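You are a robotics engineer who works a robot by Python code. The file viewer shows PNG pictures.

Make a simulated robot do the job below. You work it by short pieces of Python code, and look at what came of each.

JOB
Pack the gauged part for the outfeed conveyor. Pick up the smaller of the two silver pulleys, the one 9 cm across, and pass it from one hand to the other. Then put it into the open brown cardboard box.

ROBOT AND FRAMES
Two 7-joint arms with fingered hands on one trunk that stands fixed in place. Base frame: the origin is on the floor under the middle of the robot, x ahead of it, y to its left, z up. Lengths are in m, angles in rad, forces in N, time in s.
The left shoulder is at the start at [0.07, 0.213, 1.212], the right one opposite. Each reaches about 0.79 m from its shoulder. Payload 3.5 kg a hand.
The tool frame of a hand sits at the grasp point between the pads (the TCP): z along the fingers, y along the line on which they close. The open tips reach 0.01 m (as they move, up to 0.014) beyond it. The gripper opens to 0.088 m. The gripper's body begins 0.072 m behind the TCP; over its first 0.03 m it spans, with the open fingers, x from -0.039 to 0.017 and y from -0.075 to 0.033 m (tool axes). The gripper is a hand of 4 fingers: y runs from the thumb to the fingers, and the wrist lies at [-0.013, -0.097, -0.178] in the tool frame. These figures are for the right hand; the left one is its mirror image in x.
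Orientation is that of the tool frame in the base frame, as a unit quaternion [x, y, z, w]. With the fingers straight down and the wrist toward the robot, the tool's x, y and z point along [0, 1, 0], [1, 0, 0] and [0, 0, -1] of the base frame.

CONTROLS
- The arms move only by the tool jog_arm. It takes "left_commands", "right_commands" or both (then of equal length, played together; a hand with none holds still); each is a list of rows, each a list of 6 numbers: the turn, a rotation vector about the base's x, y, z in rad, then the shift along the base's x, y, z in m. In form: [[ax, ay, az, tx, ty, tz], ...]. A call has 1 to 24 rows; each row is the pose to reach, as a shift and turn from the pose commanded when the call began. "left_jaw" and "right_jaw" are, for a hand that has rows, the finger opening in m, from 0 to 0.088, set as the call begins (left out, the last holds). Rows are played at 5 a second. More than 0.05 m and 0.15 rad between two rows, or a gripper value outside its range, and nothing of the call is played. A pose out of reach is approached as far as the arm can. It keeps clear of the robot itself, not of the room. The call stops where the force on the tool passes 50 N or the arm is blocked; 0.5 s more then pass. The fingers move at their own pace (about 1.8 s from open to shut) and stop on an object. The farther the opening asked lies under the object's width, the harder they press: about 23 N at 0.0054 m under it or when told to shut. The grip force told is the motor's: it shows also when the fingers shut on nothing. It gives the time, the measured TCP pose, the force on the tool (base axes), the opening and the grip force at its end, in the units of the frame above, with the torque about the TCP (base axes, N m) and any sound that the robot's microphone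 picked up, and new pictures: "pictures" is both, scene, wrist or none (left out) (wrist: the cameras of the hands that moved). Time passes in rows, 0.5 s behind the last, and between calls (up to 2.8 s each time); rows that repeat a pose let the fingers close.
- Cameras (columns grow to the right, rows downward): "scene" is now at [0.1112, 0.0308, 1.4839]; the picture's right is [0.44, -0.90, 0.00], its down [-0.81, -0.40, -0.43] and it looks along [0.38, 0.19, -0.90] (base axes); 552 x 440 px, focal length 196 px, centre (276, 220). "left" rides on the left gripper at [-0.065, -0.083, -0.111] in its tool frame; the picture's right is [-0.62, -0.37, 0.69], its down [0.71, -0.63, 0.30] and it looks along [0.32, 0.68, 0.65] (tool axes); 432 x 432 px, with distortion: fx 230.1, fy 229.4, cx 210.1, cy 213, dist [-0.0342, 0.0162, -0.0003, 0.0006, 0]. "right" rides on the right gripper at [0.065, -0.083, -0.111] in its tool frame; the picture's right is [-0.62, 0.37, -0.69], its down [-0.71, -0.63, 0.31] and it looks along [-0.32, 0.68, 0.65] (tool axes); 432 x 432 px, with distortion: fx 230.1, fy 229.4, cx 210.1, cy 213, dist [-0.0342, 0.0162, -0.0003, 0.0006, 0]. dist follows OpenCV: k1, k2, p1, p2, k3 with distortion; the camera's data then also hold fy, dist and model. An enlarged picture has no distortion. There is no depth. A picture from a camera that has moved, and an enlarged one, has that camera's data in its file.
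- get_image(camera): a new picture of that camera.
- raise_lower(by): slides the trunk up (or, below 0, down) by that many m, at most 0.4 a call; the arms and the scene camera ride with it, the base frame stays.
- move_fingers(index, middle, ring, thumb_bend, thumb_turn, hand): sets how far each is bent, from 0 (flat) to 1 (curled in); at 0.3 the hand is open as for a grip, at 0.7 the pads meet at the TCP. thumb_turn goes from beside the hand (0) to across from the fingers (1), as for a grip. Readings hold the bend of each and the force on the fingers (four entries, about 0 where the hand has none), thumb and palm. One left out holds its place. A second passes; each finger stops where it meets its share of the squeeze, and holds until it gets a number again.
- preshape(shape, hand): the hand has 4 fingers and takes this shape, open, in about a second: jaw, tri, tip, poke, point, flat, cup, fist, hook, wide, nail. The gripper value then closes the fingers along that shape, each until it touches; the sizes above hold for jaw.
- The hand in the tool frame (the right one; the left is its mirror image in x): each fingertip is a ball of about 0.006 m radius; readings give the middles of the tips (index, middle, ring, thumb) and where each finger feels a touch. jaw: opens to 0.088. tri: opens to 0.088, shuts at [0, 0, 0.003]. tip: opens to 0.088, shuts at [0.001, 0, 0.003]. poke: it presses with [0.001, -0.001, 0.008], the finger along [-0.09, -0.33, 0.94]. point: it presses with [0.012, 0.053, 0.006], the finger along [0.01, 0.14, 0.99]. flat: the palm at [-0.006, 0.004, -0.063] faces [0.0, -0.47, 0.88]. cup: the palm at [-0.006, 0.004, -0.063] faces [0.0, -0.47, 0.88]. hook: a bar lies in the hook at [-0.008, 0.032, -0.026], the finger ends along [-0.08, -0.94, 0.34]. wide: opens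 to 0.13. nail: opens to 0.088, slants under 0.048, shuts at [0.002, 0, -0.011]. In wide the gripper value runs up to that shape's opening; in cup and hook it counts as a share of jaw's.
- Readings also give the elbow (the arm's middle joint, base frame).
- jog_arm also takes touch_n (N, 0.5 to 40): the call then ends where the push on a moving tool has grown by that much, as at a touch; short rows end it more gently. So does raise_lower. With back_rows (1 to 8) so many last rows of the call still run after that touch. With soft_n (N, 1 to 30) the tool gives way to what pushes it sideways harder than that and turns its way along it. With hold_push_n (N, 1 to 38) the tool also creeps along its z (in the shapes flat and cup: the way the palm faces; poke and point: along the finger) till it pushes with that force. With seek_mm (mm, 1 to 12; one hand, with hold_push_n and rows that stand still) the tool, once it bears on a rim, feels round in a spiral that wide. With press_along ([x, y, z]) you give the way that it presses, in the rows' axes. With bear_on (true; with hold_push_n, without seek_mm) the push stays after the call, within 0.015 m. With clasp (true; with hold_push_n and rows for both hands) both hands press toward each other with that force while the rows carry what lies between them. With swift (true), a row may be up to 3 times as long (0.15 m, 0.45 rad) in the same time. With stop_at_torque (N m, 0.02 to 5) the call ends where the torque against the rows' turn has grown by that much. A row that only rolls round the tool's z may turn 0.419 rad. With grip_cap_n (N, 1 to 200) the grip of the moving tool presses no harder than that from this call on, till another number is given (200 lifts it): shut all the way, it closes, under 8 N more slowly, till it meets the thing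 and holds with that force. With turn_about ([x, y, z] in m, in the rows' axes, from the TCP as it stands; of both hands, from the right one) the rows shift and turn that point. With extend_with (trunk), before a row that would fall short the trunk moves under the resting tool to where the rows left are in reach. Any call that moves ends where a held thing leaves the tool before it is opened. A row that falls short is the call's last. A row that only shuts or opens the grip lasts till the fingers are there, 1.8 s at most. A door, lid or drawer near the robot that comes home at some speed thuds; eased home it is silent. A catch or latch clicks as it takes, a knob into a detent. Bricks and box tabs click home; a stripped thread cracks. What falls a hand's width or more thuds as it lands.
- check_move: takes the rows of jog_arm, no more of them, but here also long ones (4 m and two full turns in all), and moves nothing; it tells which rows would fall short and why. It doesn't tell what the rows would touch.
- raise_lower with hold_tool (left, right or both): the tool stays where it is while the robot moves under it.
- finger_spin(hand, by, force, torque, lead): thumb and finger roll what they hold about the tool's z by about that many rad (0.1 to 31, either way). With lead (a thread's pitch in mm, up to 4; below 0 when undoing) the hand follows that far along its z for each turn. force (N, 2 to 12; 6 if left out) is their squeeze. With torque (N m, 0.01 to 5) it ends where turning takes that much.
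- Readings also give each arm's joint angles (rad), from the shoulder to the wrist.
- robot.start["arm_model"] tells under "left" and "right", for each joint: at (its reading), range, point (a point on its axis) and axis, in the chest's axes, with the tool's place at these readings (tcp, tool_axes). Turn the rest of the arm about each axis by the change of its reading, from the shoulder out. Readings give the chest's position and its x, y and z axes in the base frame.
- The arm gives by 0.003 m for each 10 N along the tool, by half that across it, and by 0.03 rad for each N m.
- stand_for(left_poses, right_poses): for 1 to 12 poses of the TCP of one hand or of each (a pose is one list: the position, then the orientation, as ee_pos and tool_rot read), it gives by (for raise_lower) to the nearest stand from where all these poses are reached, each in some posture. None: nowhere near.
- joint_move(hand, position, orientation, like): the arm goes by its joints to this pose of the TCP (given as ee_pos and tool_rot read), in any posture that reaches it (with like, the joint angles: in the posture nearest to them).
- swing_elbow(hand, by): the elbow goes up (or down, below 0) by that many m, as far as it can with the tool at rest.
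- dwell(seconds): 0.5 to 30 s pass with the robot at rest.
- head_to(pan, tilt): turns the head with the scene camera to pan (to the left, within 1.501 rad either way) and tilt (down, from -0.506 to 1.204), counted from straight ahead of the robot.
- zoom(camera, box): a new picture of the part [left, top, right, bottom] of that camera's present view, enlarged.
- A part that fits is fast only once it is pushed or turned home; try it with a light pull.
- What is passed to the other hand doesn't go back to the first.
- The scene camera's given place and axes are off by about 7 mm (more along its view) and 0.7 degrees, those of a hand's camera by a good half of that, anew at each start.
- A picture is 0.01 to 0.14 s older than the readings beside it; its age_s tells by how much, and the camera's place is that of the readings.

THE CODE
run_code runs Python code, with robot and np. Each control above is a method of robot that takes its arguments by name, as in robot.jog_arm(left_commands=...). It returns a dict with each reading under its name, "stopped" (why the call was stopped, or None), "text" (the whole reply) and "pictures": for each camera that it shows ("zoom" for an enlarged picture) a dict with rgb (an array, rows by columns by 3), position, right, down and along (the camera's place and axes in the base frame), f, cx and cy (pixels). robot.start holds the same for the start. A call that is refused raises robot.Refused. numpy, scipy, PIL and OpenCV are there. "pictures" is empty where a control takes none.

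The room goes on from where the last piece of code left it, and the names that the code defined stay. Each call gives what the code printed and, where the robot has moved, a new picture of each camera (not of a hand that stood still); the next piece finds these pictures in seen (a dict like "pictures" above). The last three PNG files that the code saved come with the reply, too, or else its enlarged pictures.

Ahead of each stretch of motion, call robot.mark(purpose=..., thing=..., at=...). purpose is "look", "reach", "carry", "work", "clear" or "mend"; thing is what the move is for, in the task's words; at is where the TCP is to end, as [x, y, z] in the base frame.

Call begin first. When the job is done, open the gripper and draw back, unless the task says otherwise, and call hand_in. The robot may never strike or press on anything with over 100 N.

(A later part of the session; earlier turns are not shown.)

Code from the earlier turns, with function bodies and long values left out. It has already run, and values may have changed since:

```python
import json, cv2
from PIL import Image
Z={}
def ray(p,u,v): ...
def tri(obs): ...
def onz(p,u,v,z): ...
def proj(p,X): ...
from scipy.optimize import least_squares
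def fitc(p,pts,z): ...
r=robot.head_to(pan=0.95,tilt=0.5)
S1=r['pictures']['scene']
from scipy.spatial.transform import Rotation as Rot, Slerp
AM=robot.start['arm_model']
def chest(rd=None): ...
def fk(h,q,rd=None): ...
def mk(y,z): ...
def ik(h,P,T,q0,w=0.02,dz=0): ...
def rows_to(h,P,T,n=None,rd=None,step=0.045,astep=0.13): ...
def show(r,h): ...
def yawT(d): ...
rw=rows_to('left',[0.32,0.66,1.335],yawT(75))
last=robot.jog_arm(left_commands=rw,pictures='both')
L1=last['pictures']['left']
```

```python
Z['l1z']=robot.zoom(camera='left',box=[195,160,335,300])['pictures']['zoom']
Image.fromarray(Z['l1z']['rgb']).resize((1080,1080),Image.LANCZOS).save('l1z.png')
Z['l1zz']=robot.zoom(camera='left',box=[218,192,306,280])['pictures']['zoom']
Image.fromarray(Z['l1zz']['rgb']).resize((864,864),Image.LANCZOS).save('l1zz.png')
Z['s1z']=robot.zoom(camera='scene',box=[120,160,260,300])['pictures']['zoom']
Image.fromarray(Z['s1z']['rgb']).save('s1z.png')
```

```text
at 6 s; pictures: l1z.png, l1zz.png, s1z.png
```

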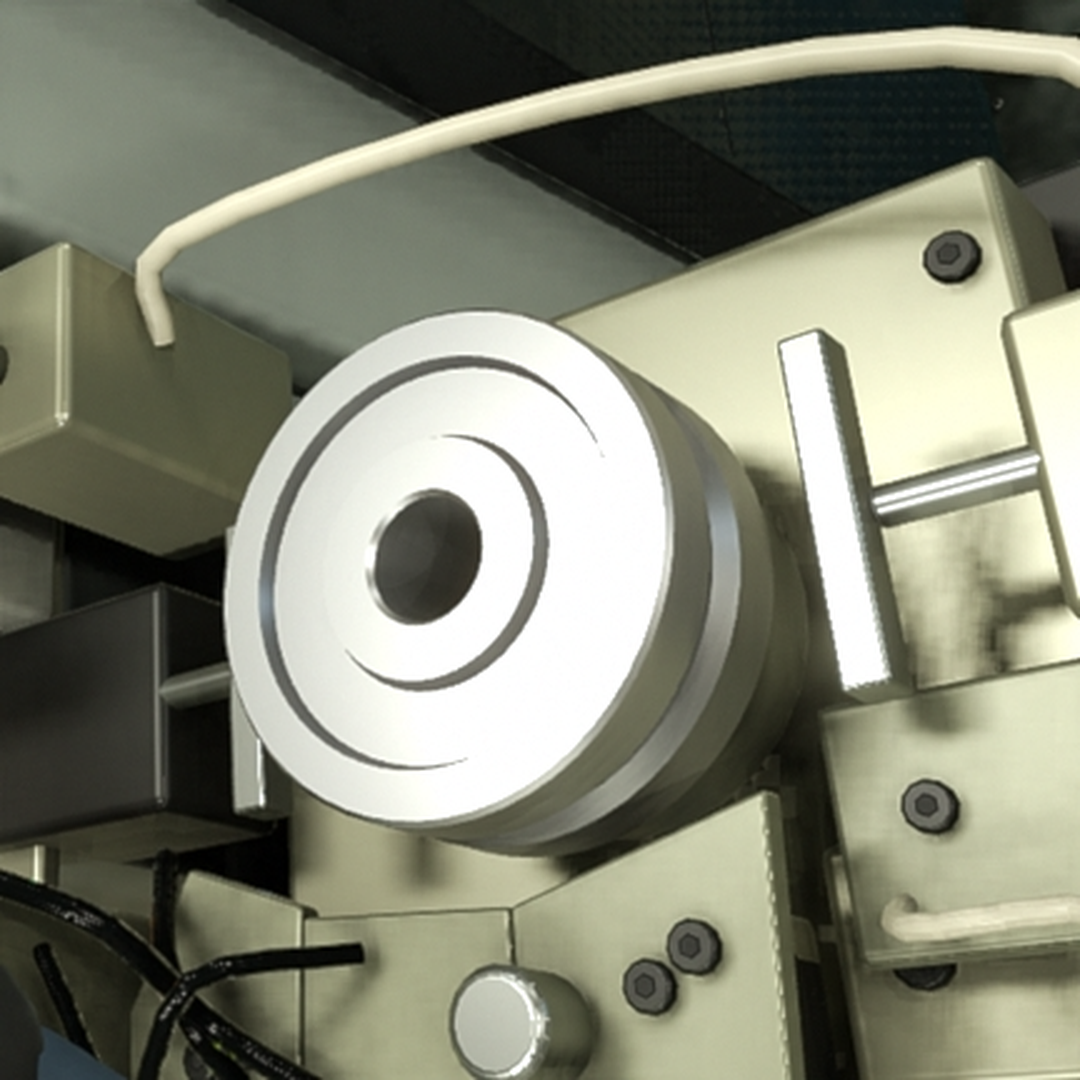

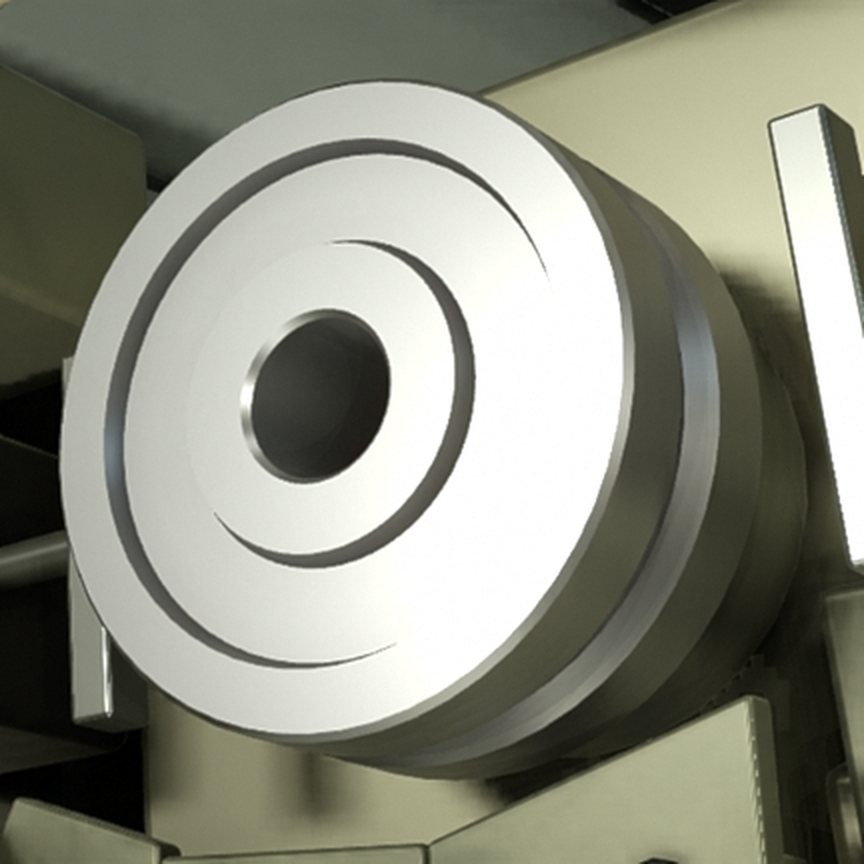

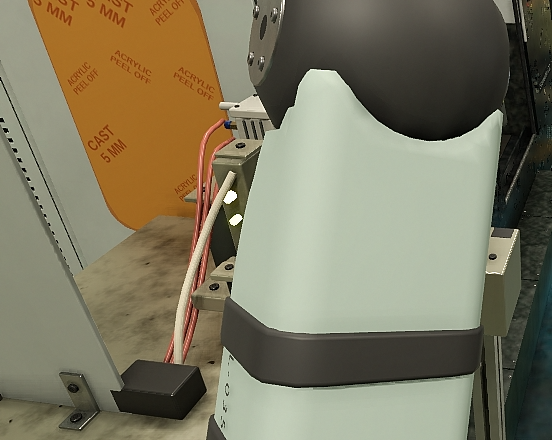

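```python
s=2.5
print('bore',tri([(Z['sA2'],500/2,395/2),(Z['l1zz'],316/2,396/2)]))
print('pin top',tri([(Z['sA2'],484/2,647/2),(Z['l1z'],496/s,1025/s)]))
print('V corner',tri([(Z['sA2'],826/2,590/2),(Z['l1z'],768/s,792/s)]))
print('bar far',tri([(Z['sA2'],977/2,390/2),(Z['l1z'],820/s,331/s),(Z['lA2'],470/2,580/2)]))
print('bar far (hand only)',tri([(Z['l1z'],820/s,331/s),(Z['lA2'],470/2,580/2)]))
print('bar near (hand only)',tri([(Z['l1z'],890/s,682/s),(Z['lA2'],733/2,815/2)]))
print('bar near',tri([(Z['sA2'],958/2,552/2),(Z['l1z'],890/s,682/s)]))
print('screw',tri([(Z['sA2'],1006/2,675/2),(Z['l1z'],927/s,804/s)]))
print('cable end',tri([(Z['sA2'],254/2,358/2),(Z['l1z'],163/s,343/s)]))
print('cable bend',tri([(Z['sA2'],232/2,265/2),(Z['l1z'],148/s,268/s)]))
print('block corner',tri([(Z['sA2'],82/2,166/2),(Z['l1z'],65/s,245/s)]))
rim2=np.array([(60,470),(68,375),(100,285),(160,195),(240,125),(320,90),(390,80),(470,92),(545,138),(600,210),(630,300),(634,380),(615,480),(570,570),(500,655),(410,720),(310,745),(220,728),(140,672),(85,585)])/2
for z in (1.195,1.2,1.205,1.21,1.215): print(z,fitc(Z['l1zz'],rim2,z))
# cable by intersecting with the scene view's plane
o1,d1=ray(Z['sA2'],400/2,225/2);_,d2=ray(Z['sA2'],1000/2,221/2);n=np.cross(d1,d2)
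for u,v in [(250,200),(400,145),(550,102),(700,70),(850,50)]:
    o,d=ray(Z['l1z'],u/s,v/s);print('cable',o+d*((o1-o)@n)/(d@n))
# black box and guard
print('blackbox',tri([(Z['s1z'],198,366),(L1,526/2,826/2)]))
for z in (1.0,1.03,1.06): print(z,onz(S1,95,290,z),onz(S1,127,297,z),onz(L1,440/2,815/2,z),onz(L1,345/2,785/2,z))
```

```text
bore (array([0.3199, 0.7536, 1.2043]), [0.0042, 0.0042])
pin top (array([0.268 , 0.6966, 1.2   ]), [0.0034, 0.0034])
V corner (array([0.3201, 0.689 , 1.1843]), [0.0039, 0.0039])
bar far (array([0.3874, 0.7277, 1.1805]), [0.0057, 0.0038, 0.0024])
bar far (hand only) (array([0.3891, 0.7215, 1.1861]), [0.0005, 0.0005])
bar near (hand only) (array([0.3476, 0.6802, 1.1859]), [0.0004, 0.0004])
bar near (array([0.344 , 0.6847, 1.1803]), [0.004, 0.004])
screw (array([0.3309, 0.6763, 1.1644]), [0.0036, 0.0036])
cable end (array([0.32  , 0.8654, 1.1838]), [0.0042, 0.0042])
cable bend (array([0.3328, 0.8715, 1.1942]), [0.0046, 0.0046])
block corner (array([0.3282, 0.8793, 1.2123]), [0.0047, 0.0047])
1.195 (array([0.3222, 0.7574, 0.0476]), np.float64(0.00048556711105077893))
1.2 (array([0.3229, 0.7536, 0.0467]), np.float64(0.00047592519059080907))
1.205 (array([0.3237, 0.7497, 0.0457]), np.float64(0.0004662832702107822))
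1.21 (array([0.3244, 0.7458, 0.0448]), np.float64(0.00045664134971958037))
1.215 (array([0.3252, 0.742 , 0.0439]), np.float64(0.0004469994293228932))
cable [0.3612 0.8468 1.1959]
cable [0.3861 0.8216 1.1907]
cable [0.4062 0.7957 1.1878]
cable [0.422  0.7699 1.1867]
cable [0.4335 0.7448 1.1873]
blackbox (array([0.0959, 0.6488, 1.085 ]), [0.005, 0.005])
1.0 [-0.119   0.8333  1.    ] [-0.0305  0.7338  1.    ] [-0.0418  0.7316  1.    ] [-0.1553  0.8457  1.    ]
1.03 [-0.1061  0.7913  1.03  ] [-0.0226  0.6974  1.03  ] [-0.0148  0.7203  1.03  ] [-0.1207  0.8267  1.03  ]
1.06 [-0.0933  0.7493  1.06  ] [-0.0148  0.6609  1.06  ] [0.0122 0.709  1.06  ] [-0.086   0.8078  1.06  ]
at 6 s; pictures: none, as the robot has not moved
```

```python
def ortho(p,z,cx,cy,half=0.12,n=900):
    xs=np.linspace(cx-half,cx+half,n);ys=np.linspace(cy+half,cy-half,n)
    X,Y=np.meshgrid(xs,ys);uv=proj(p,np.stack([X.ravel(),Y.ravel(),np.full(X.size,z)],1)).astype(np.float32)
    return cv2.remap(p['rgb'],uv[:,0].reshape(n,n),uv[:,1].reshape(n,n),cv2.INTER_CUBIC)
C=np.array([0.3243,0.7463,1.2093])
Z['l1w']=robot.zoom(camera='left',box=[180,150,370,340])['pictures']['zoom']
im=ortho(Z['l1w'],1.187,C[0],C[1]);k=900/0.24
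for rr in (0.045,0.06): cv2.circle(im,(450,450),int(rr*k),(255,0,0),1)
for a in (45,75,90,105):
    d=np.array([np.cos(np.radians(a)),-np.sin(np.radians(a))])*0.07*k
    cv2.line(im,tuple((450-d).astype(int)),tuple((450+d).astype(int)),(0,160,0),1)
Image.fromarray(im).save('ortho.png')
def circ(c,r,z,n=100):
    t=np.linspace(0,2*np.pi,n);return np.stack([c[0]+r*np.cos(t),c[1]+r*np.sin(t),np.full(n,z)],1)
im=cv2.resize(Z['l1zz']['rgb'],(864,864),interpolation=cv2.INTER_CUBIC)
for dz,col in [(0,(255,0,0)),(0.01,(0,255,0)),(0.02,(0,0,255)),(0.03,(255,255,0)),(0.04,(255,0,255)),(0.05,(0,255,255))]:
    for u,v in proj(Z['l1zz'],circ(C,0.045,C[2]-dz))*2: cv2.circle(im,(int(u),int(v)),1,col,-1)
Image.fromarray(im).save('ov.png')
print(onz(Z['l1z'],768/s,792/s,1.187),onz(Z['l1z'],512/s,908/s,1.187),onz(Z['l1z'],496/s,1025/s,1.204))
```

```text
[0.324  0.6856 1.187 ] [0.2829 0.7103 1.187 ] [0.2727 0.6923 1.204 ]
at 6 s; pictures: ortho.png, ov.png
```

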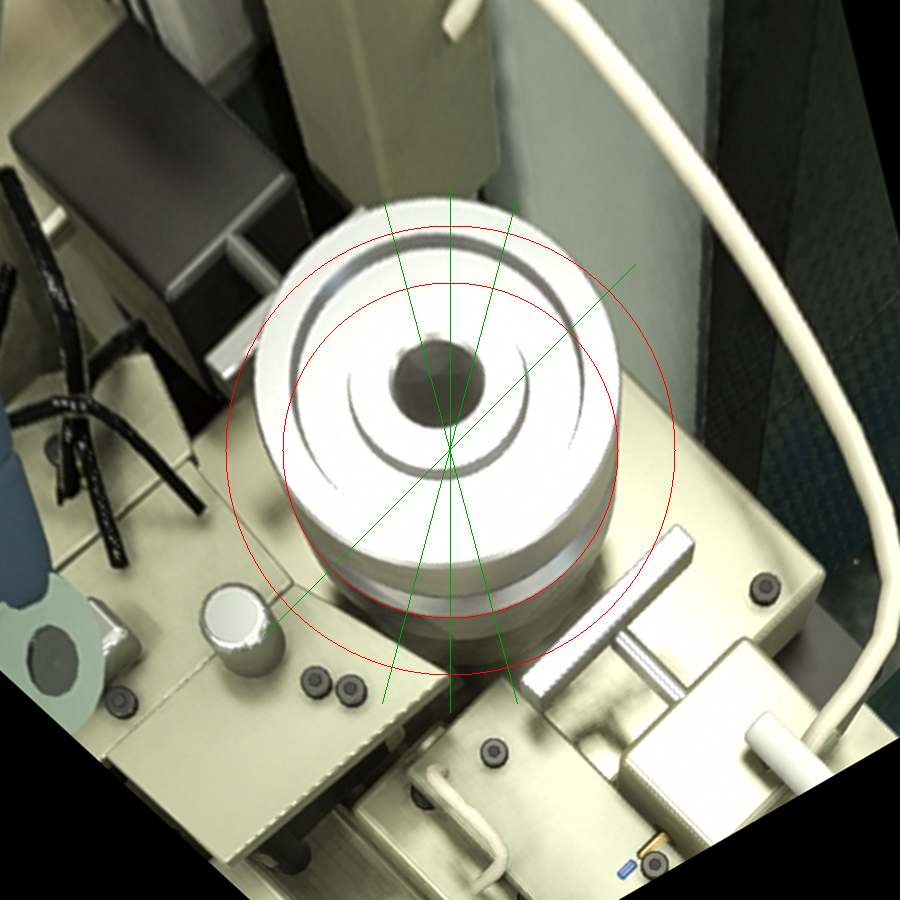

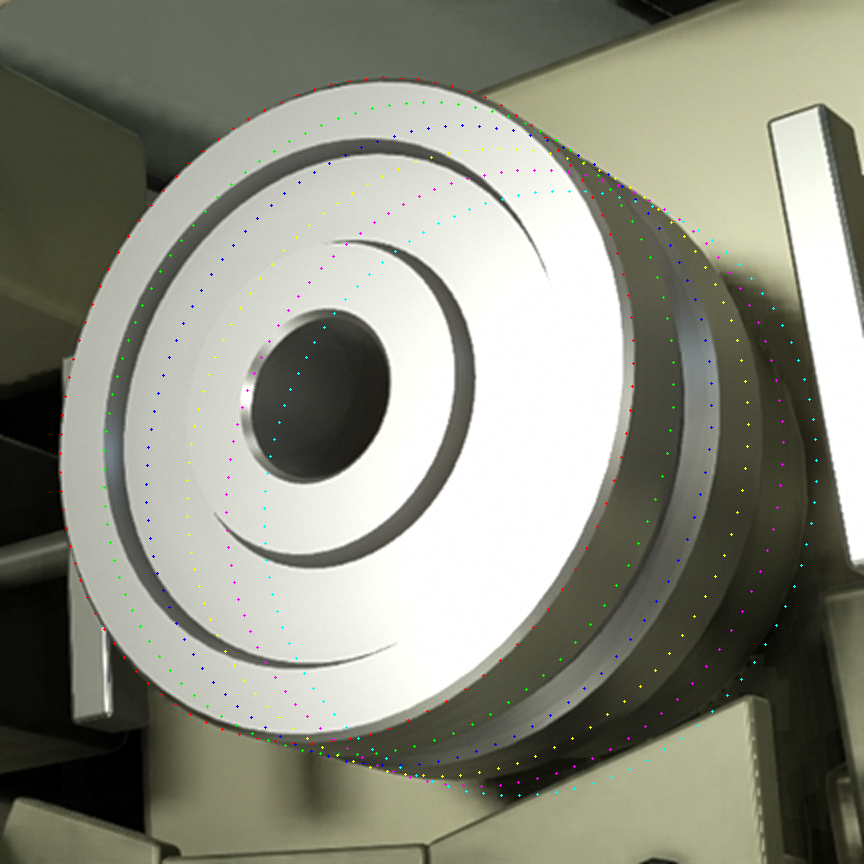

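```python
def path_rows(h,way,rd=None,step=0.04,astep=0.12,ease=True):
    """way: list of (P,T) control poses; Bezier-blended position, slerp orientation to the last"""
    rd=rd or last
    p0=np.array(rd[h+'_ee_pos']);R0=Rot.from_quat(rd[h+'_tool_rot'])
    Ps=[p0]+[np.array(w,float) for w in way[0]];R1=Rot.from_matrix(way[1]);rv=(R1*R0.inv()).as_rotvec()
    def bez(t):
        Q=np.array(Ps)
        while len(Q)>1: Q=Q[:-1]*(1-t)+Q[1:]*t
        return Q[0]
    for n in range(1,25):
        ts=np.arange(0,n+1)/n
        if ease: ts=0.5*ts+0.5*(3*ts**2-2*ts**3)
        P=np.array([bez(t) for t in ts])
        if np.linalg.norm(np.diff(P,axis=0),axis=1).max()<=step and np.diff(ts).max()*np.linalg.norm(rv)<=astep: break
    return [list(map(float,np.r_[rv*t,p-p0])) for t,p in zip(ts[1:],P[1:])]
Tg=yawT(75);G=C-0.0045*Tg[:,0];G[2]=1.2015
robot.mark(purpose='reach',thing='the smaller silver pulley',at=list(map(float,G)))
rw=path_rows('left',([[G[0],G[1],1.31],[G[0],G[1],1.24]],Tg),step=0.03)
print(len(rw),robot.check_move(left_commands=rw)['text'])
last=robot.jog_arm(left_commands=rw,left_jaw=0.116,pictures='wrist');show(last,'left')
L2=last['pictures']['left']
Z['l2z']=robot.zoom(camera='left',box=[140,170,340,370])['pictures']['zoom']
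im=cv2.resize(Z['l2z']['rgb'],(864,864),interpolation=cv2.INTER_CUBIC)
for u,v in proj(Z['l2z'],circ(C,0.045,C[2]))*2: cv2.circle(im,(int(u),int(v)),1,(255,0,0),-1)
Image.fromarray(im).save('ov.png')
```

```text
6 every row is in reach
left fingertips at the last pose, as now bent (base frame): [[0.353, 0.81, 1.252], [0.339, 0.814, 1.251], [0.326, 0.819, 1.254], [0.311, 0.675, 1.253]]
left pos [0.3295, 0.7436, 1.2403] rot [0.13, 0.992, 0.0, -0.001] F [-0.3, -0.6, 0.5] M [-0.02, 0.02, 0.03] w 0.1155 grip 0.1 
  q [2.594, 0.492, -1.422, 1.035, -0.602, -0.721, 0.644] elbow [0.2052, 0.3766, 1.4201] ff [0.0, 0.0, 0.0, 0.1, 0.0, 0.0] 
  tips [[-0.0048, 0.0635, -0.0072], [0.0087, 0.0641, -0.0057], [0.0229, 0.0655, -0.0081], [0.0004, -0.0654, -0.0077]] stopped None t 8.2 chest [0.0032, 0.0026, 1.2117]
at 8 s; pictures: scene, left, ov.png
```

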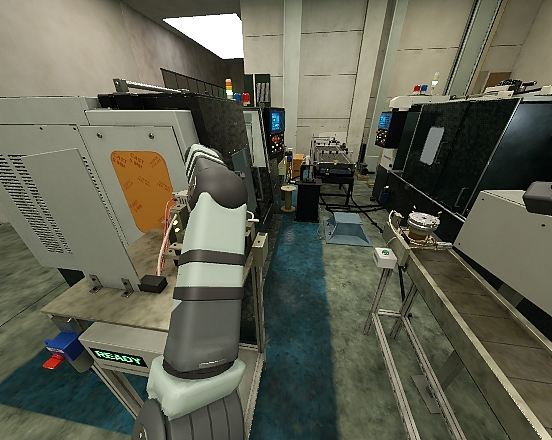

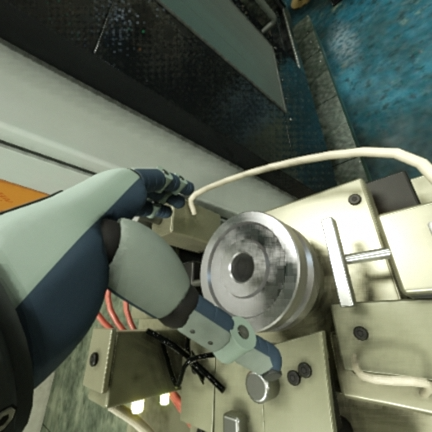

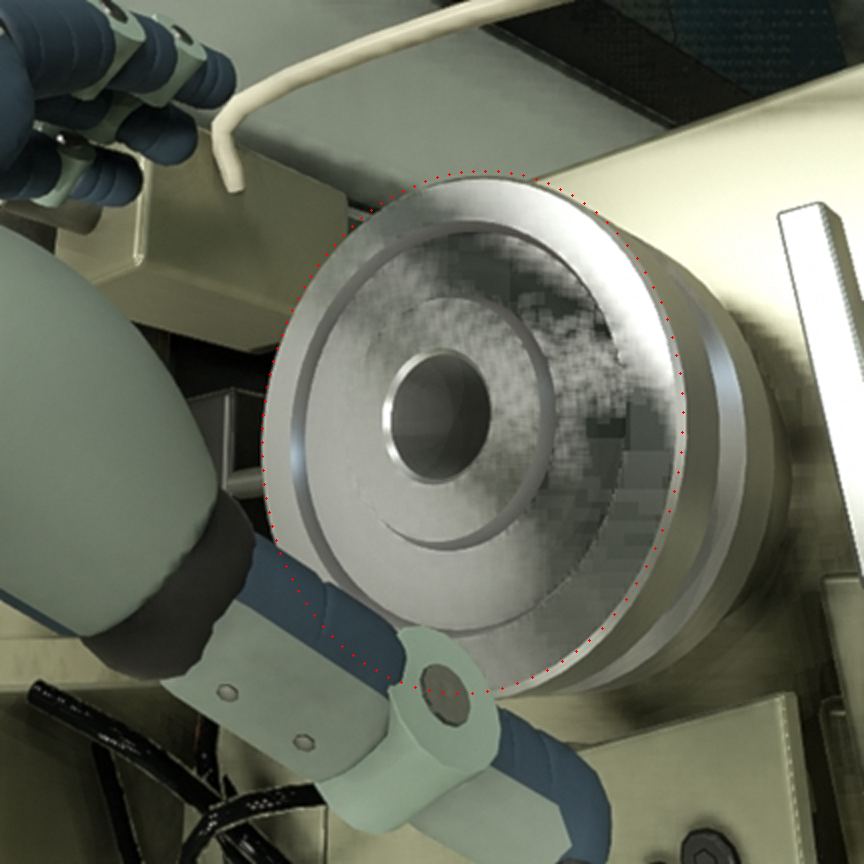

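```python
def tipsw(rd,h):
    return np.array(rd[h+'_ee_pos'])+Rot.from_quat(rd[h+'_tool_rot']).apply(np.array(rd[h+'_fingertips']))
zz=robot.zoom(camera='left',box=[130,140,390,400])['pictures']['zoom']
im=cv2.resize(zz['rgb'],(1080,1080),interpolation=cv2.INTER_CUBIC)
for X in tipsw(last,'left'):
    u,v=proj(zz,X)[0]*2.5;d=(X-zz['position'])@zz['along']
    cv2.circle(im,(int(u),int(v)),int(0.006/d*zz['f']*2.5),(255,0,0),1)
Image.fromarray(im).save('ov.png')
print('bore',tri([(Z['l2z'],437/2,416/2),(Z['l1zz'],316/2,396/2)]))
print('V',tri([(Z['l2z'],788/2,695/2),(Z['l1z'],768/s,792/s)]))
print('bar',tri([(Z['l2z'],821/2,204/2),(Z['l1z'],820/s,331/s),(Z['lA2'],470/2,580/2)]))
rim3=np.array([(262,450),(275,360),(315,275),(380,207),(480,176),(560,190),(630,245),(672,325),(687,420),(675,510),(640,595),(580,662),(510,695),(275,545)])/2
for z in (1.205,1.208,1.211): print(z,fitc(Z['l2z'],rim3,z))
```

```text
bore (array([0.3254, 0.7417, 1.2154]), [0.0003, 0.0003])
V (array([0.325 , 0.6822, 1.1942]), [0.0, 0.0])
bar (array([0.3889, 0.7203, 1.1872]), [0.0003, 0.0007, 0.0005])
1.205 (array([0.3223, 0.7485, 0.0467]), np.float64(0.00040946253891738227))
1.208 (array([0.3233, 0.7464, 0.0457]), np.float64(0.00040111751432689996))
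1.211 (array([0.3243, 0.7443, 0.0448]), np.float64(0.00039277248983447116))
at 8 s; pictures: ov.png
```

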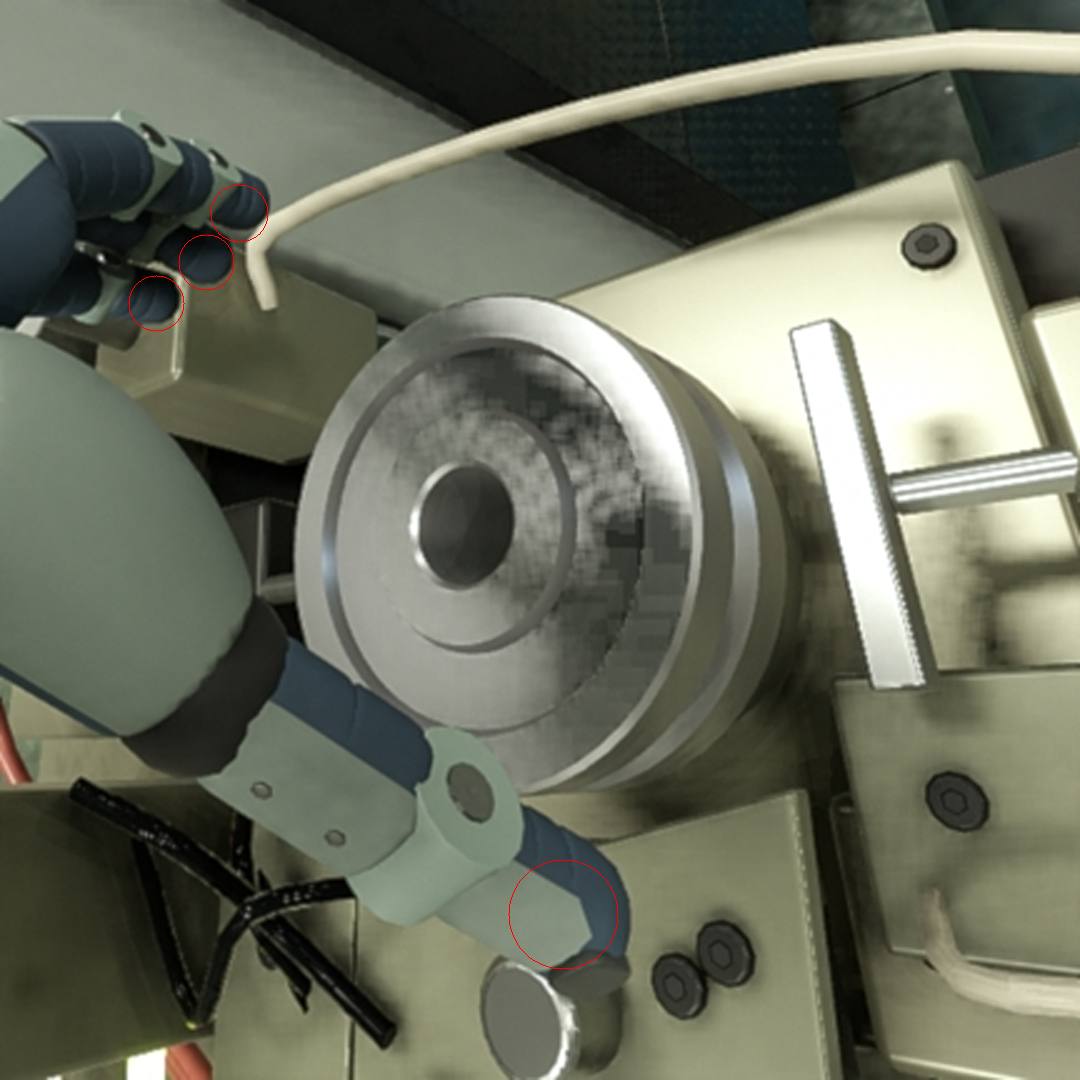

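```python
C=np.array([0.3242,0.7445,1.211])
G=C-0.0045*Tg[:,0];G[2]=1.203
robot.mark(purpose='reach',thing='the smaller silver pulley',at=list(map(float,G)))
rw=rows_to('left',G,Rot.from_quat(last['left_tool_rot']).as_matrix(),n=4)
last=robot.jog_arm(left_commands=rw,touch_n=5);show(last,'left')
if last['stopped'] is None:
    last=robot.jog_arm(left_commands=[[0]*6],left_jaw=0.07,pictures='wrist');show(last,'left');print(last['text'])
    zz=robot.zoom(camera='left',box=[120,150,360,390])['pictures']['zoom']
    Image.fromarray(zz['rgb']).resize((864,864),Image.LANCZOS).save('ov.png')
```

```text
left pos [0.3282, 0.7429, 1.202] rot [0.131, 0.991, 0.0, -0.001] F [-0.5, -0.3, -0.7] M [0.02, -0.02, -0.03] w 0.1155 grip 0.1 
  q [2.519, 0.48, -1.443, 1.14, -0.627, -0.588, 0.654] elbow [0.2165, 0.3738, 1.4099] ff [0.0, 0.1, 0.0, 0.1, 0.0, 0.0] 
  tips [[-0.0048, 0.0635, -0.0072], [0.0087, 0.0641, -0.0057], [0.0229, 0.0655, -0.0081], [0.0004, -0.0654, -0.0077]] stopped None t 10.1 chest [0.0042, 0.0036, 1.2108]
left pos [0.3285, 0.7423, 1.2031] rot [0.131, 0.991, -0.001, 0.0] F [0.8, 1.3, 2.5] M [-0.23, 0.04, -0.04] w 0.084 grip 22.9 
  q [2.522, 0.483, -1.442, 1.134, -0.628, -0.595, 0.656] elbow [0.217, 0.3745, 1.4094] ff [14.9, 8.1, 3.8, 0.0, 26.3, 0.0] 
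  tips [[-0.0044, 0.046, 0.0024], [0.0109, 0.0471, 0.0035], [0.0233, 0.046, -0.0005], [-0.0007, -0.0518, 0.0011]] stopped None t 11.6 chest [0.0041, 0.0032, 1.2109]
t: 11.6
left_ee_pos: [0.3285, 0.7423, 1.2031]
left_tool_rot: [0.131, 0.991, -0.001, 0.0]
left_force: [0.8, 1.3, 2.5]
left_mean force: [-0.05, 0.12, 0.48]
left_wrist_torque: [-0.23, 0.04, -0.04]
left_width: 0.084
left_grip_force: 22.9
left_shape: wide
left_bend: [0.34, 0.33, 0.35, 0.3, 0.97]
left_finger forces: [14.9, 8.1, 3.8, 0.0, 26.3, 0.0]
left_fingertips: [[-0.0044, 0.046, 0.0024], [0.0109, 0.0471, 0.0035], [0.0233, 0.046, -0.0005], [-0.0007, -0.0518, 0.0011]]
left_touch: [[-0.0052, 0.0406, -0.0038], [0.0104, 0.044, 0.0031], [0.0229, 0.0415, 0.0003], [0.0002, -0.0457, -0.0035]]
left_joint angles: [2.522, 0.483, -1.442, 1.134, -0.628, -0.595, 0.656]
left_elbow: [0.217, 0.3745, 1.4094]
right_ee_pos: [0.468, 0.011, 1.3471]
right_tool_rot: [0.707, 0.707, -0.001, 0.0]
right_force: [-0.1, 0.7, -0.3]
right_mean force: [-0.11, 0.04, -0.09]
right_wrist_torque: [-0.03, -0.01, 0.0]
right_width: 0.0877
right_grip_force: 0.0
right_shape: jaw
right_bend: [0.3, 0.3, 0.3, 0.3, 0.97]
right_finger forces: [0.1, 0.1, 0.0, 0.1, 0.0, 0.1]
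right_fingertips: [[0.0051, 0.0494, 0.0015], [-0.0094, 0.0503, 0.0033], [-0.0223, 0.05, -0.0003], [0.0005, -0.0505, 0.0007]]
right_joint angles: [2.831, -0.077, 1.026, 1.223, 1.23, -0.771, -0.309]
right_elbow: [0.1707, -0.1686, 1.4838]
left joints allow a turn about the tool's z of: [1.047, -1.047]
trunk travel left (down, up): [-0.775, 0.065]
chest position: [0.0041, 0.0032, 1.2109]
chest axes: [[1.0, -0.0001, -0.0022], [0.0001, 1.0, -0.002], [0.0022, 0.002, 1.0]]
head pan, tilt: [0.949, 0.499]
at 12 s; pictures: scene, left, ov.png
```

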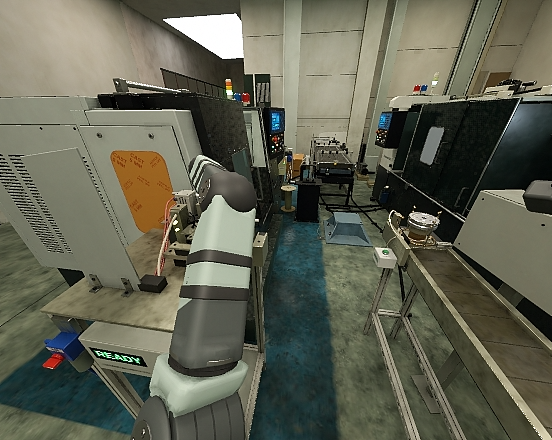

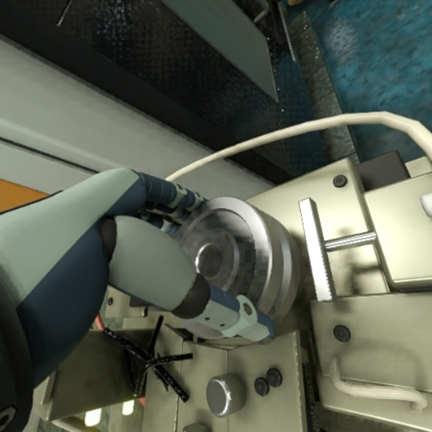

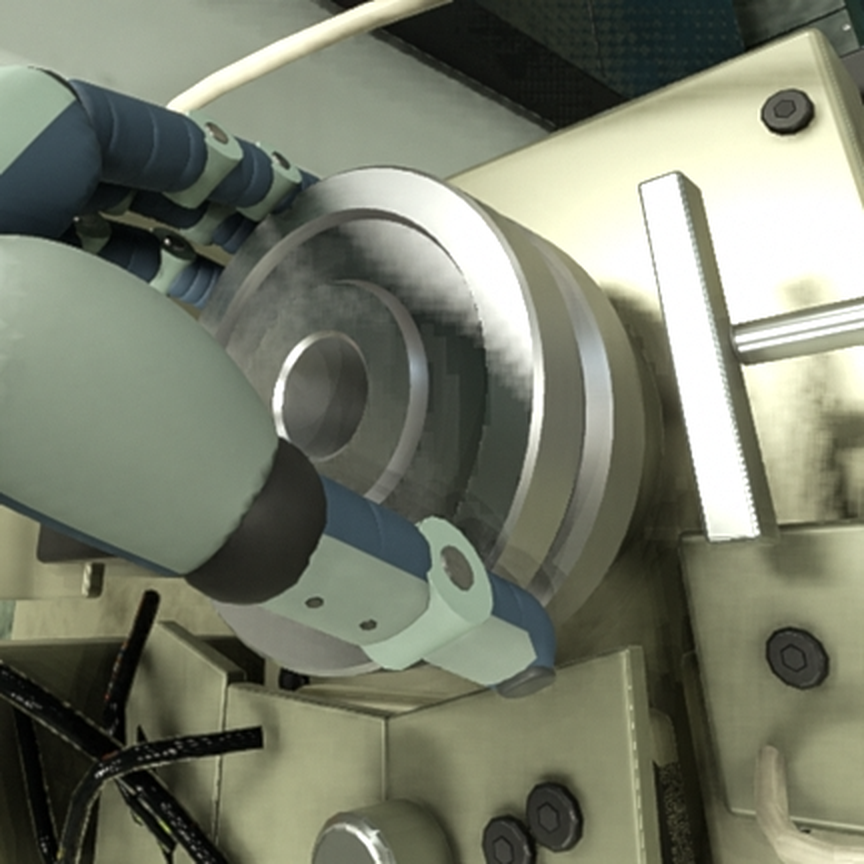

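```python
import itertools,time
def fkq(h,q):
    m=AM[h];R=np.eye(3);t=np.zeros(3);pts=[];axs=[]
    for i in range(7):
        p=PT[h][i];a=AX[h][i]
        pts.append(R@p+t);axs.append(R@a)
        th=q[i]-m['at'][i];K=KK[h][i]
        Ri=np.eye(3)+np.sin(th)*K+(1-np.cos(th))*K@K
        t=R@(p-Ri@p)+t;R=R@Ri
    P=R@np.array(m['tcp'])+t;T=R@np.array(m['tool_axes']).T
    pts=np.array(pts);axs=np.array(axs)
    J=np.vstack([np.cross(axs,P-pts).T,axs.T])
    c=np.array([0.004,0.002,1.211])
    return P+c,T,J,pts+c
PT={h:np.array(AM[h]['point']) for h in AM};AX={h:np.array(AM[h]['axis'])/np.linalg.norm(AM[h]['axis'],axis=1)[:,None] for h in AM}
KK={h:[np.array([[0,-a[2],a[1]],[a[2],0,-a[0]],[-a[1],a[0],0]]) for a in AX[h]] for h in AM}
RG={h:np.array(AM[h]['range']) for h in AM}
def track(h,q,P1,T1,n=16):
    q=np.array(q,float);P0,T0,_,_=fkq(h,q);rv=Rot.from_matrix(T1@T0.T).as_rotvec();trav=0;worst=0;mm=9
    lo,hi=RG[h].T
    for k in range(1,n+1):
        P=P0+(np.array(P1)-P0)*k/n;T=Rot.from_rotvec(rv*k/n).as_matrix()@T0;qp=q.copy()
        for it in range(3):
            p,t,J,_=fkq(h,q);e=np.r_[P-p,Rot.from_matrix(T@t.T).as_rotvec()]
            Jp=J.T@np.linalg.inv(J@J.T+1e-4*np.eye(6))
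            g=0.15*(np.exp(-(q-lo)/0.25)-np.exp(-(hi-q)/0.25))
            q=np.clip(q+Jp@e+(np.eye(7)-Jp@J)@g,lo,hi)
        p,t,J,_=fkq(h,q);worst=max(worst,np.linalg.norm(P-p)+0.2*np.linalg.norm(Rot.from_matrix(T@t.T).as_rotvec()))
        trav+=np.linalg.norm(q-qp)
    return q,trav,worst,np.minimum(q-lo,hi-q).min()
qL0,_,_,_=track('left',last['left_joint angles'],G+[0,0,0.07],Tg,4)
qR0=np.array(last['right_joint angles'])
BOX=np.array([0.609,-0.332,1.10])
res=[];t0=time.time()
for H in ([0.42,0.05,1.25],[0.45,0.05,1.15],[0.48,0.0,1.25]):
  for az,el in itertools.product((-25,0,25),(-25,0,25)):
    a=Rot.from_euler('z',az,degrees=True).apply([0,-np.cos(np.radians(el)),np.sin(np.radians(el))])
    f=mk([1,0,0],a)[:,1];up=np.cross(a,f);up*=np.sign(up[2])
    Ls={};Rs={}
    for ro in (-90,-60,-30,0,30,60):
        y=f*np.cos(np.radians(ro))+up*np.sin(np.radians(ro))
        Ls[ro]=track('left',qL0,H,mk(y,a),10)
        r1=track('right',qR0,np.array(H)+a*0.08,mk(y,-a),8);r2=track('right',r1[0],np.array(H)+a*0.018,mk(y,-a),2);r3=track('right',r2[0],BOX,yawT(40),8)
        Rs[ro]=(r2[0],r1[1]+r2[1]+r3[1],max(r1[2],r2[2],r3[2]),min(r2[3],r3[3]))
    for l in Ls:
        for r_ in Rs:
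            if 60<=abs(l-r_)<=120 and max(Ls[l][2],Rs[r_][2])<0.004:
                res.append((Ls[l][1]+Rs[r_][1],H,az,el,l,r_,Ls[l][3],Rs[r_][3],Ls[l][0],Rs[r_][0]))
res.sort(key=lambda x:x[0]);print(time.time()-t0,len(res))
for x in res[:25]: print(round(x[0],2),*x[1:6],round(x[6],2),round(x[7],2),x[8].round(2),x[9].round(2))
```

```text
18.52563762664795 167
7.49 [0.45, 0.05, 1.15] 25 25 -90 -30 0.28 0.63 [ 2.39  0.52  0.01  2.23 -1.   -0.09  1.82] [ 2.07  0.63  1.32  1.89  0.64 -0.35  0.54]
7.56 [0.45, 0.05, 1.15] 25 25 -90 0 0.28 0.53 [ 2.39  0.52  0.01  2.23 -1.   -0.09  1.82] [ 1.92  0.78  1.32  1.98  0.34 -0.19  0.03]
7.61 [0.45, 0.05, 1.15] 25 25 -60 0 0.11 0.53 [ 2.35  0.38 -0.06  2.41 -1.19  0.35  1.23] [ 1.92  0.78  1.32  1.98  0.34 -0.19  0.03]
7.8 [0.45, 0.05, 1.15] 25 25 -90 30 0.28 0.59 [ 2.39  0.52  0.01  2.23 -1.   -0.09  1.82] [ 1.73  0.81  1.32  1.92 -0.01 -0.3  -0.51]
7.81 [0.48, 0.0, 1.25] 25 25 -30 30 0.14 0.71 [ 2.64 -0.06  0.03  2.37 -1.21  0.9   1.3 ] [ 1.89  0.87  1.45  1.76  0.14 -0.55 -0.36]
7.85 [0.45, 0.05, 1.15] 25 25 -60 30 0.11 0.59 [ 2.35  0.38 -0.06  2.41 -1.19  0.35  1.23] [ 1.73  0.81  1.32  1.92 -0.01 -0.3  -0.51]
7.91 [0.45, 0.05, 1.15] 25 0 -90 -30 0.24 0.59 [ 2.73 -0.02 -0.22  2.27 -0.99 -0.07  2.12] [ 1.68  0.82  1.41  1.93  0.21 -0.33  0.37]
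8.08 [0.48, 0.0, 1.25] 0 25 -30 30 0.24 0.39 [ 2.43  0.3   0.11  2.14 -1.23  0.35  0.93] [ 1.99  1.01  1.34  2.12  0.07  0.04 -0.41]
8.26 [0.45, 0.05, 1.15] 25 0 -90 0 0.24 0.59 [ 2.73 -0.02 -0.22  2.27 -0.99 -0.07  2.12] [ 1.51  0.84  1.36  1.93 -0.19 -0.28 -0.13]
8.3 [0.48, 0.0, 1.25] 0 25 -30 60 0.24 0.54 [ 2.43  0.3   0.11  2.14 -1.23  0.35  0.93] [ 1.83  0.98  1.32  1.97 -0.26 -0.26 -0.93]
8.34 [0.45, 0.05, 1.15] 25 25 -60 60 0.11 0.71 [ 2.35  0.38 -0.06  2.41 -1.19  0.35  1.23] [ 1.57  0.74  1.33  1.73 -0.3  -0.61 -0.92]
8.36 [0.45, 0.05, 1.15] 0 25 -60 0 0.35 0.21 [ 2.28  0.5   0.01  2.12 -1.12 -0.12  1.18] [1.97 0.81 1.27 2.3  0.32 0.46 0.15]
8.36 [0.45, 0.05, 1.15] 25 0 -60 0 0.06 0.59 [ 2.74 -0.21 -0.27  2.45 -1.07  0.37  1.65] [ 1.51  0.84  1.36  1.93 -0.19 -0.28 -0.13]
8.39 [0.48, 0.0, 1.25] 25 25 -30 60 0.14 0.69 [ 2.64 -0.06  0.03  2.37 -1.21  0.9   1.3 ] [ 1.7   0.8   1.49  1.6  -0.18 -0.79 -0.72]
8.46 [0.48, 0.0, 1.25] 0 0 -60 0 0.19 0.29 [ 2.78  0.   -0.09  1.93 -1.03 -0.22  1.82] [ 1.85  1.04  1.33  2.22 -0.05  0.24  0.12]
8.47 [0.45, 0.05, 1.15] 0 25 -90 0 0.58 0.21 [ 2.25  0.63  0.22  1.94 -0.89 -0.56  1.72] [1.97 0.81 1.27 2.3  0.32 0.46 0.15]
8.49 [0.45, 0.05, 1.15] 0 25 -90 -30 0.58 0.3 [ 2.25  0.63  0.22  1.94 -0.89 -0.56  1.72] [2.16 0.66 1.3  2.22 0.7  0.2  0.91]
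8.52 [0.48, 0.0, 1.25] 0 25 -30 -90 0.24 0.42 [ 2.43  0.3   0.11  2.14 -1.23  0.35  0.93] [ 2.43  0.42  1.19  1.47  1.05 -0.99  1.36]
8.57 [0.45, 0.05, 1.15] 0 25 -60 30 0.35 0.27 [ 2.28  0.5   0.01  2.12 -1.12 -0.12  1.18] [ 1.73  0.89  1.23  2.24 -0.18  0.3  -0.7 ]
8.61 [0.48, 0.0, 1.25] 0 0 -90 -30 0.34 0.36 [ 2.63  0.33  0.29  1.72 -0.72 -0.75  2.22] [2.03 1.   1.41 2.16 0.39 0.03 0.79]
8.69 [0.45, 0.05, 1.15] 0 25 -90 30 0.58 0.27 [ 2.25  0.63  0.22  1.94 -0.89 -0.56  1.72] [ 1.73  0.89  1.23  2.24 -0.18  0.3  -0.7 ]
8.72 [0.45, 0.05, 1.15] 0 25 -60 60 0.35 0.45 [ 2.28  0.5   0.01  2.12 -1.12 -0.12  1.18] [ 1.61  0.87  1.22  2.07 -0.42 -0.1  -1.21]
8.78 [0.48, 0.0, 1.25] 0 0 -90 0 0.34 0.29 [ 2.63  0.33  0.29  1.72 -0.72 -0.75  2.22] [ 1.85  1.04  1.33  2.22 -0.05  0.24  0.12]
8.78 [0.45, 0.05, 1.15] 0 0 -90 -30 0.4 0.23 [ 2.57  0.25 -0.06  1.95 -0.91 -0.56  1.93] [1.78 0.88 1.3  2.29 0.17 0.37 0.59]
8.8 [0.48, 0.0, 1.25] 0 0 0 -60 0.22 0.54 [ 2.58  0.15 -0.02  2.17 -1.24  0.46  0.45] [ 2.09  0.9   1.47  1.97  0.63 -0.36  1.22]
at 12 s; pictures: none, as the robot has not moved
```

```python
robot.mark(purpose='carry',thing='the smaller silver pulley',at=[0.3285,0.7423,1.278])
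rw=[[0,0,0,0,0,z] for z in (0.004,0.012,0.025,0.043,0.062,0.075)]
last=robot.jog_arm(left_commands=rw,pictures='wrist');show(last,'left');print(last.get('left_touch'))
Z['l3z']=robot.zoom(camera='left',box=[120,150,360,390])['pictures']['zoom']
Image.fromarray(Z['l3z']['rgb']).resize((864,864),Image.LANCZOS).save('ov.png')
```

```text
left pos [0.3295, 0.7427, 1.238] rot [0.13, 0.992, 0.0, -0.001] F [-0.7, -1.4, 0.5] M [0.01, 0.04, 0.01] w 0.0604 grip 0.0 
  q [2.585, 0.494, -1.436, 1.03, -0.627, -0.714, 0.663] elbow [0.2044, 0.3796, 1.4174] ff [0.0, 0.0, 0.0, 0.0, 0.1, 0.1] 
  tips [[-0.0046, 0.0362, 0.0045], [0.0086, 0.0361, 0.0033], [0.0233, 0.037, 0.0004], [-0.0002, -0.0365, 0.0024]] stopped stopped in row 5 (left hand): the held thing left the tool; the commanded pose is now the measured one t 13.1 chest [0.0043, 0.0031, 1.2108]
None
at 13 s; pictures: scene, left, ov.png
```

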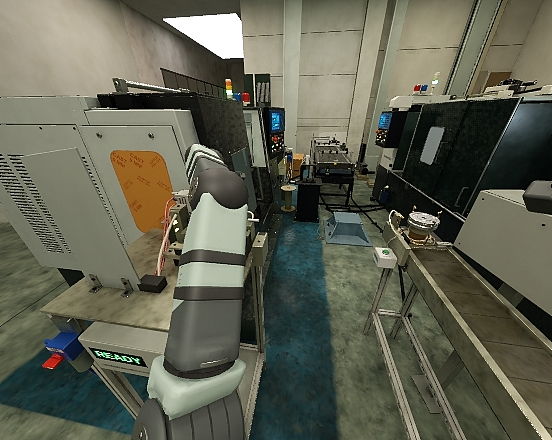

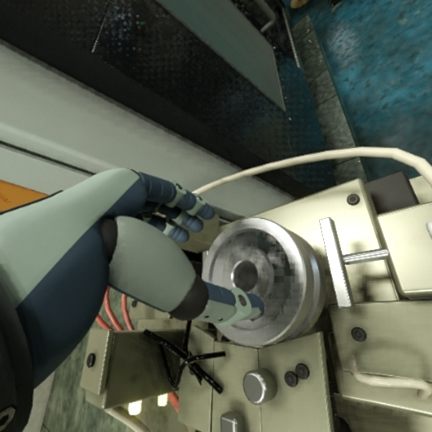

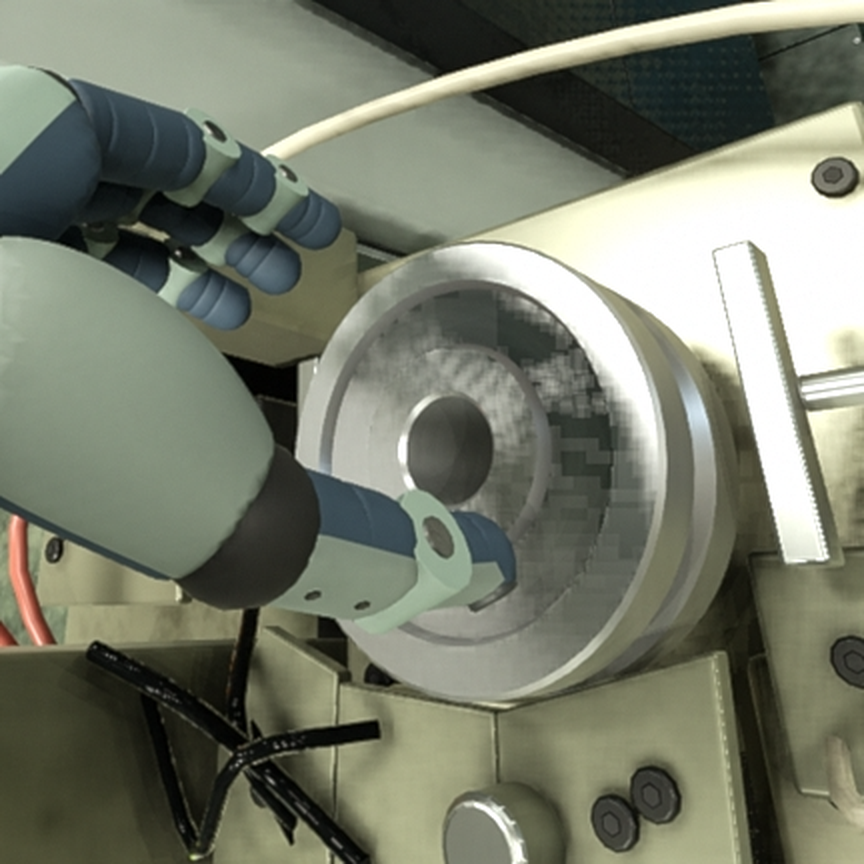

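```python
print(last['text'])
Z['l3zz']=robot.zoom(camera='left',box=[190,205,340,355])['pictures']['zoom']
im=cv2.resize(Z['l3zz']['rgb'],(1080,1080),interpolation=cv2.INTER_CUBIC)
for u,v in proj(Z['l3zz'],circ(C,0.045,C[2]))*2.5: cv2.circle(im,(int(u),int(v)),1,(255,0,0),-1)
Image.fromarray(im).save('ov.png')
```

```text
t: 13.1
left_ee_pos: [0.3295, 0.7427, 1.238]
left_tool_rot: [0.13, 0.992, 0.0, -0.001]
left_force: [-0.7, -1.4, 0.5]
left_wrist_torque: [0.01, 0.04, 0.01]
left_width: 0.0604
left_grip_force: 0.0
left_shape: wide
left_bend: [0.42, 0.43, 0.42, 0.44, 0.99]
left_finger forces: [0.0, 0.0, 0.0, 0.0, 0.1, 0.1]
left_fingertips: [[-0.0046, 0.0362, 0.0045], [0.0086, 0.0361, 0.0033], [0.0233, 0.037, 0.0004], [-0.0002, -0.0365, 0.0024]]
left_joint angles: [2.585, 0.494, -1.436, 1.03, -0.627, -0.714, 0.663]
left_elbow: [0.2044, 0.3796, 1.4174]
right_ee_pos: [0.4685, 0.0109, 1.3467]
right_tool_rot: [0.707, 0.707, -0.001, 0.0]
right_force: [0.5, -0.9, 0.6]
right_wrist_torque: [-0.01, 0.0, -0.02]
right_width: 0.0877
right_grip_force: 0.1
right_shape: jaw
right_bend: [0.3, 0.3, 0.3, 0.3, 0.97]
right_finger forces: [0.1, 0.0, 0.0, 0.0, 0.0, 0.0]
right_fingertips: [[0.0051, 0.0494, 0.0015], [-0.0094, 0.0503, 0.0033], [-0.0223, 0.05, -0.0003], [0.0005, -0.0505, 0.0007]]
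right_joint angles: [2.829, -0.077, 1.025, 1.223, 1.23, -0.771, -0.309]
right_elbow: [0.1707, -0.1686, 1.4838]
left joints allow a turn about the tool's z of: [1.047, -1.047]
trunk travel left (down, up): [-0.774, 0.066]
chest position: [0.0043, 0.0031, 1.2108]
chest axes: [[1.0, 0.0, -0.0025], [0.0, 1.0, -0.002], [0.0025, 0.002, 1.0]]
head pan, tilt: [0.949, 0.499]
stopped in row 5 (left hand): the held thing left the tool; the commanded pose is now the measured one
at 13 s; pictures: ov.png
```

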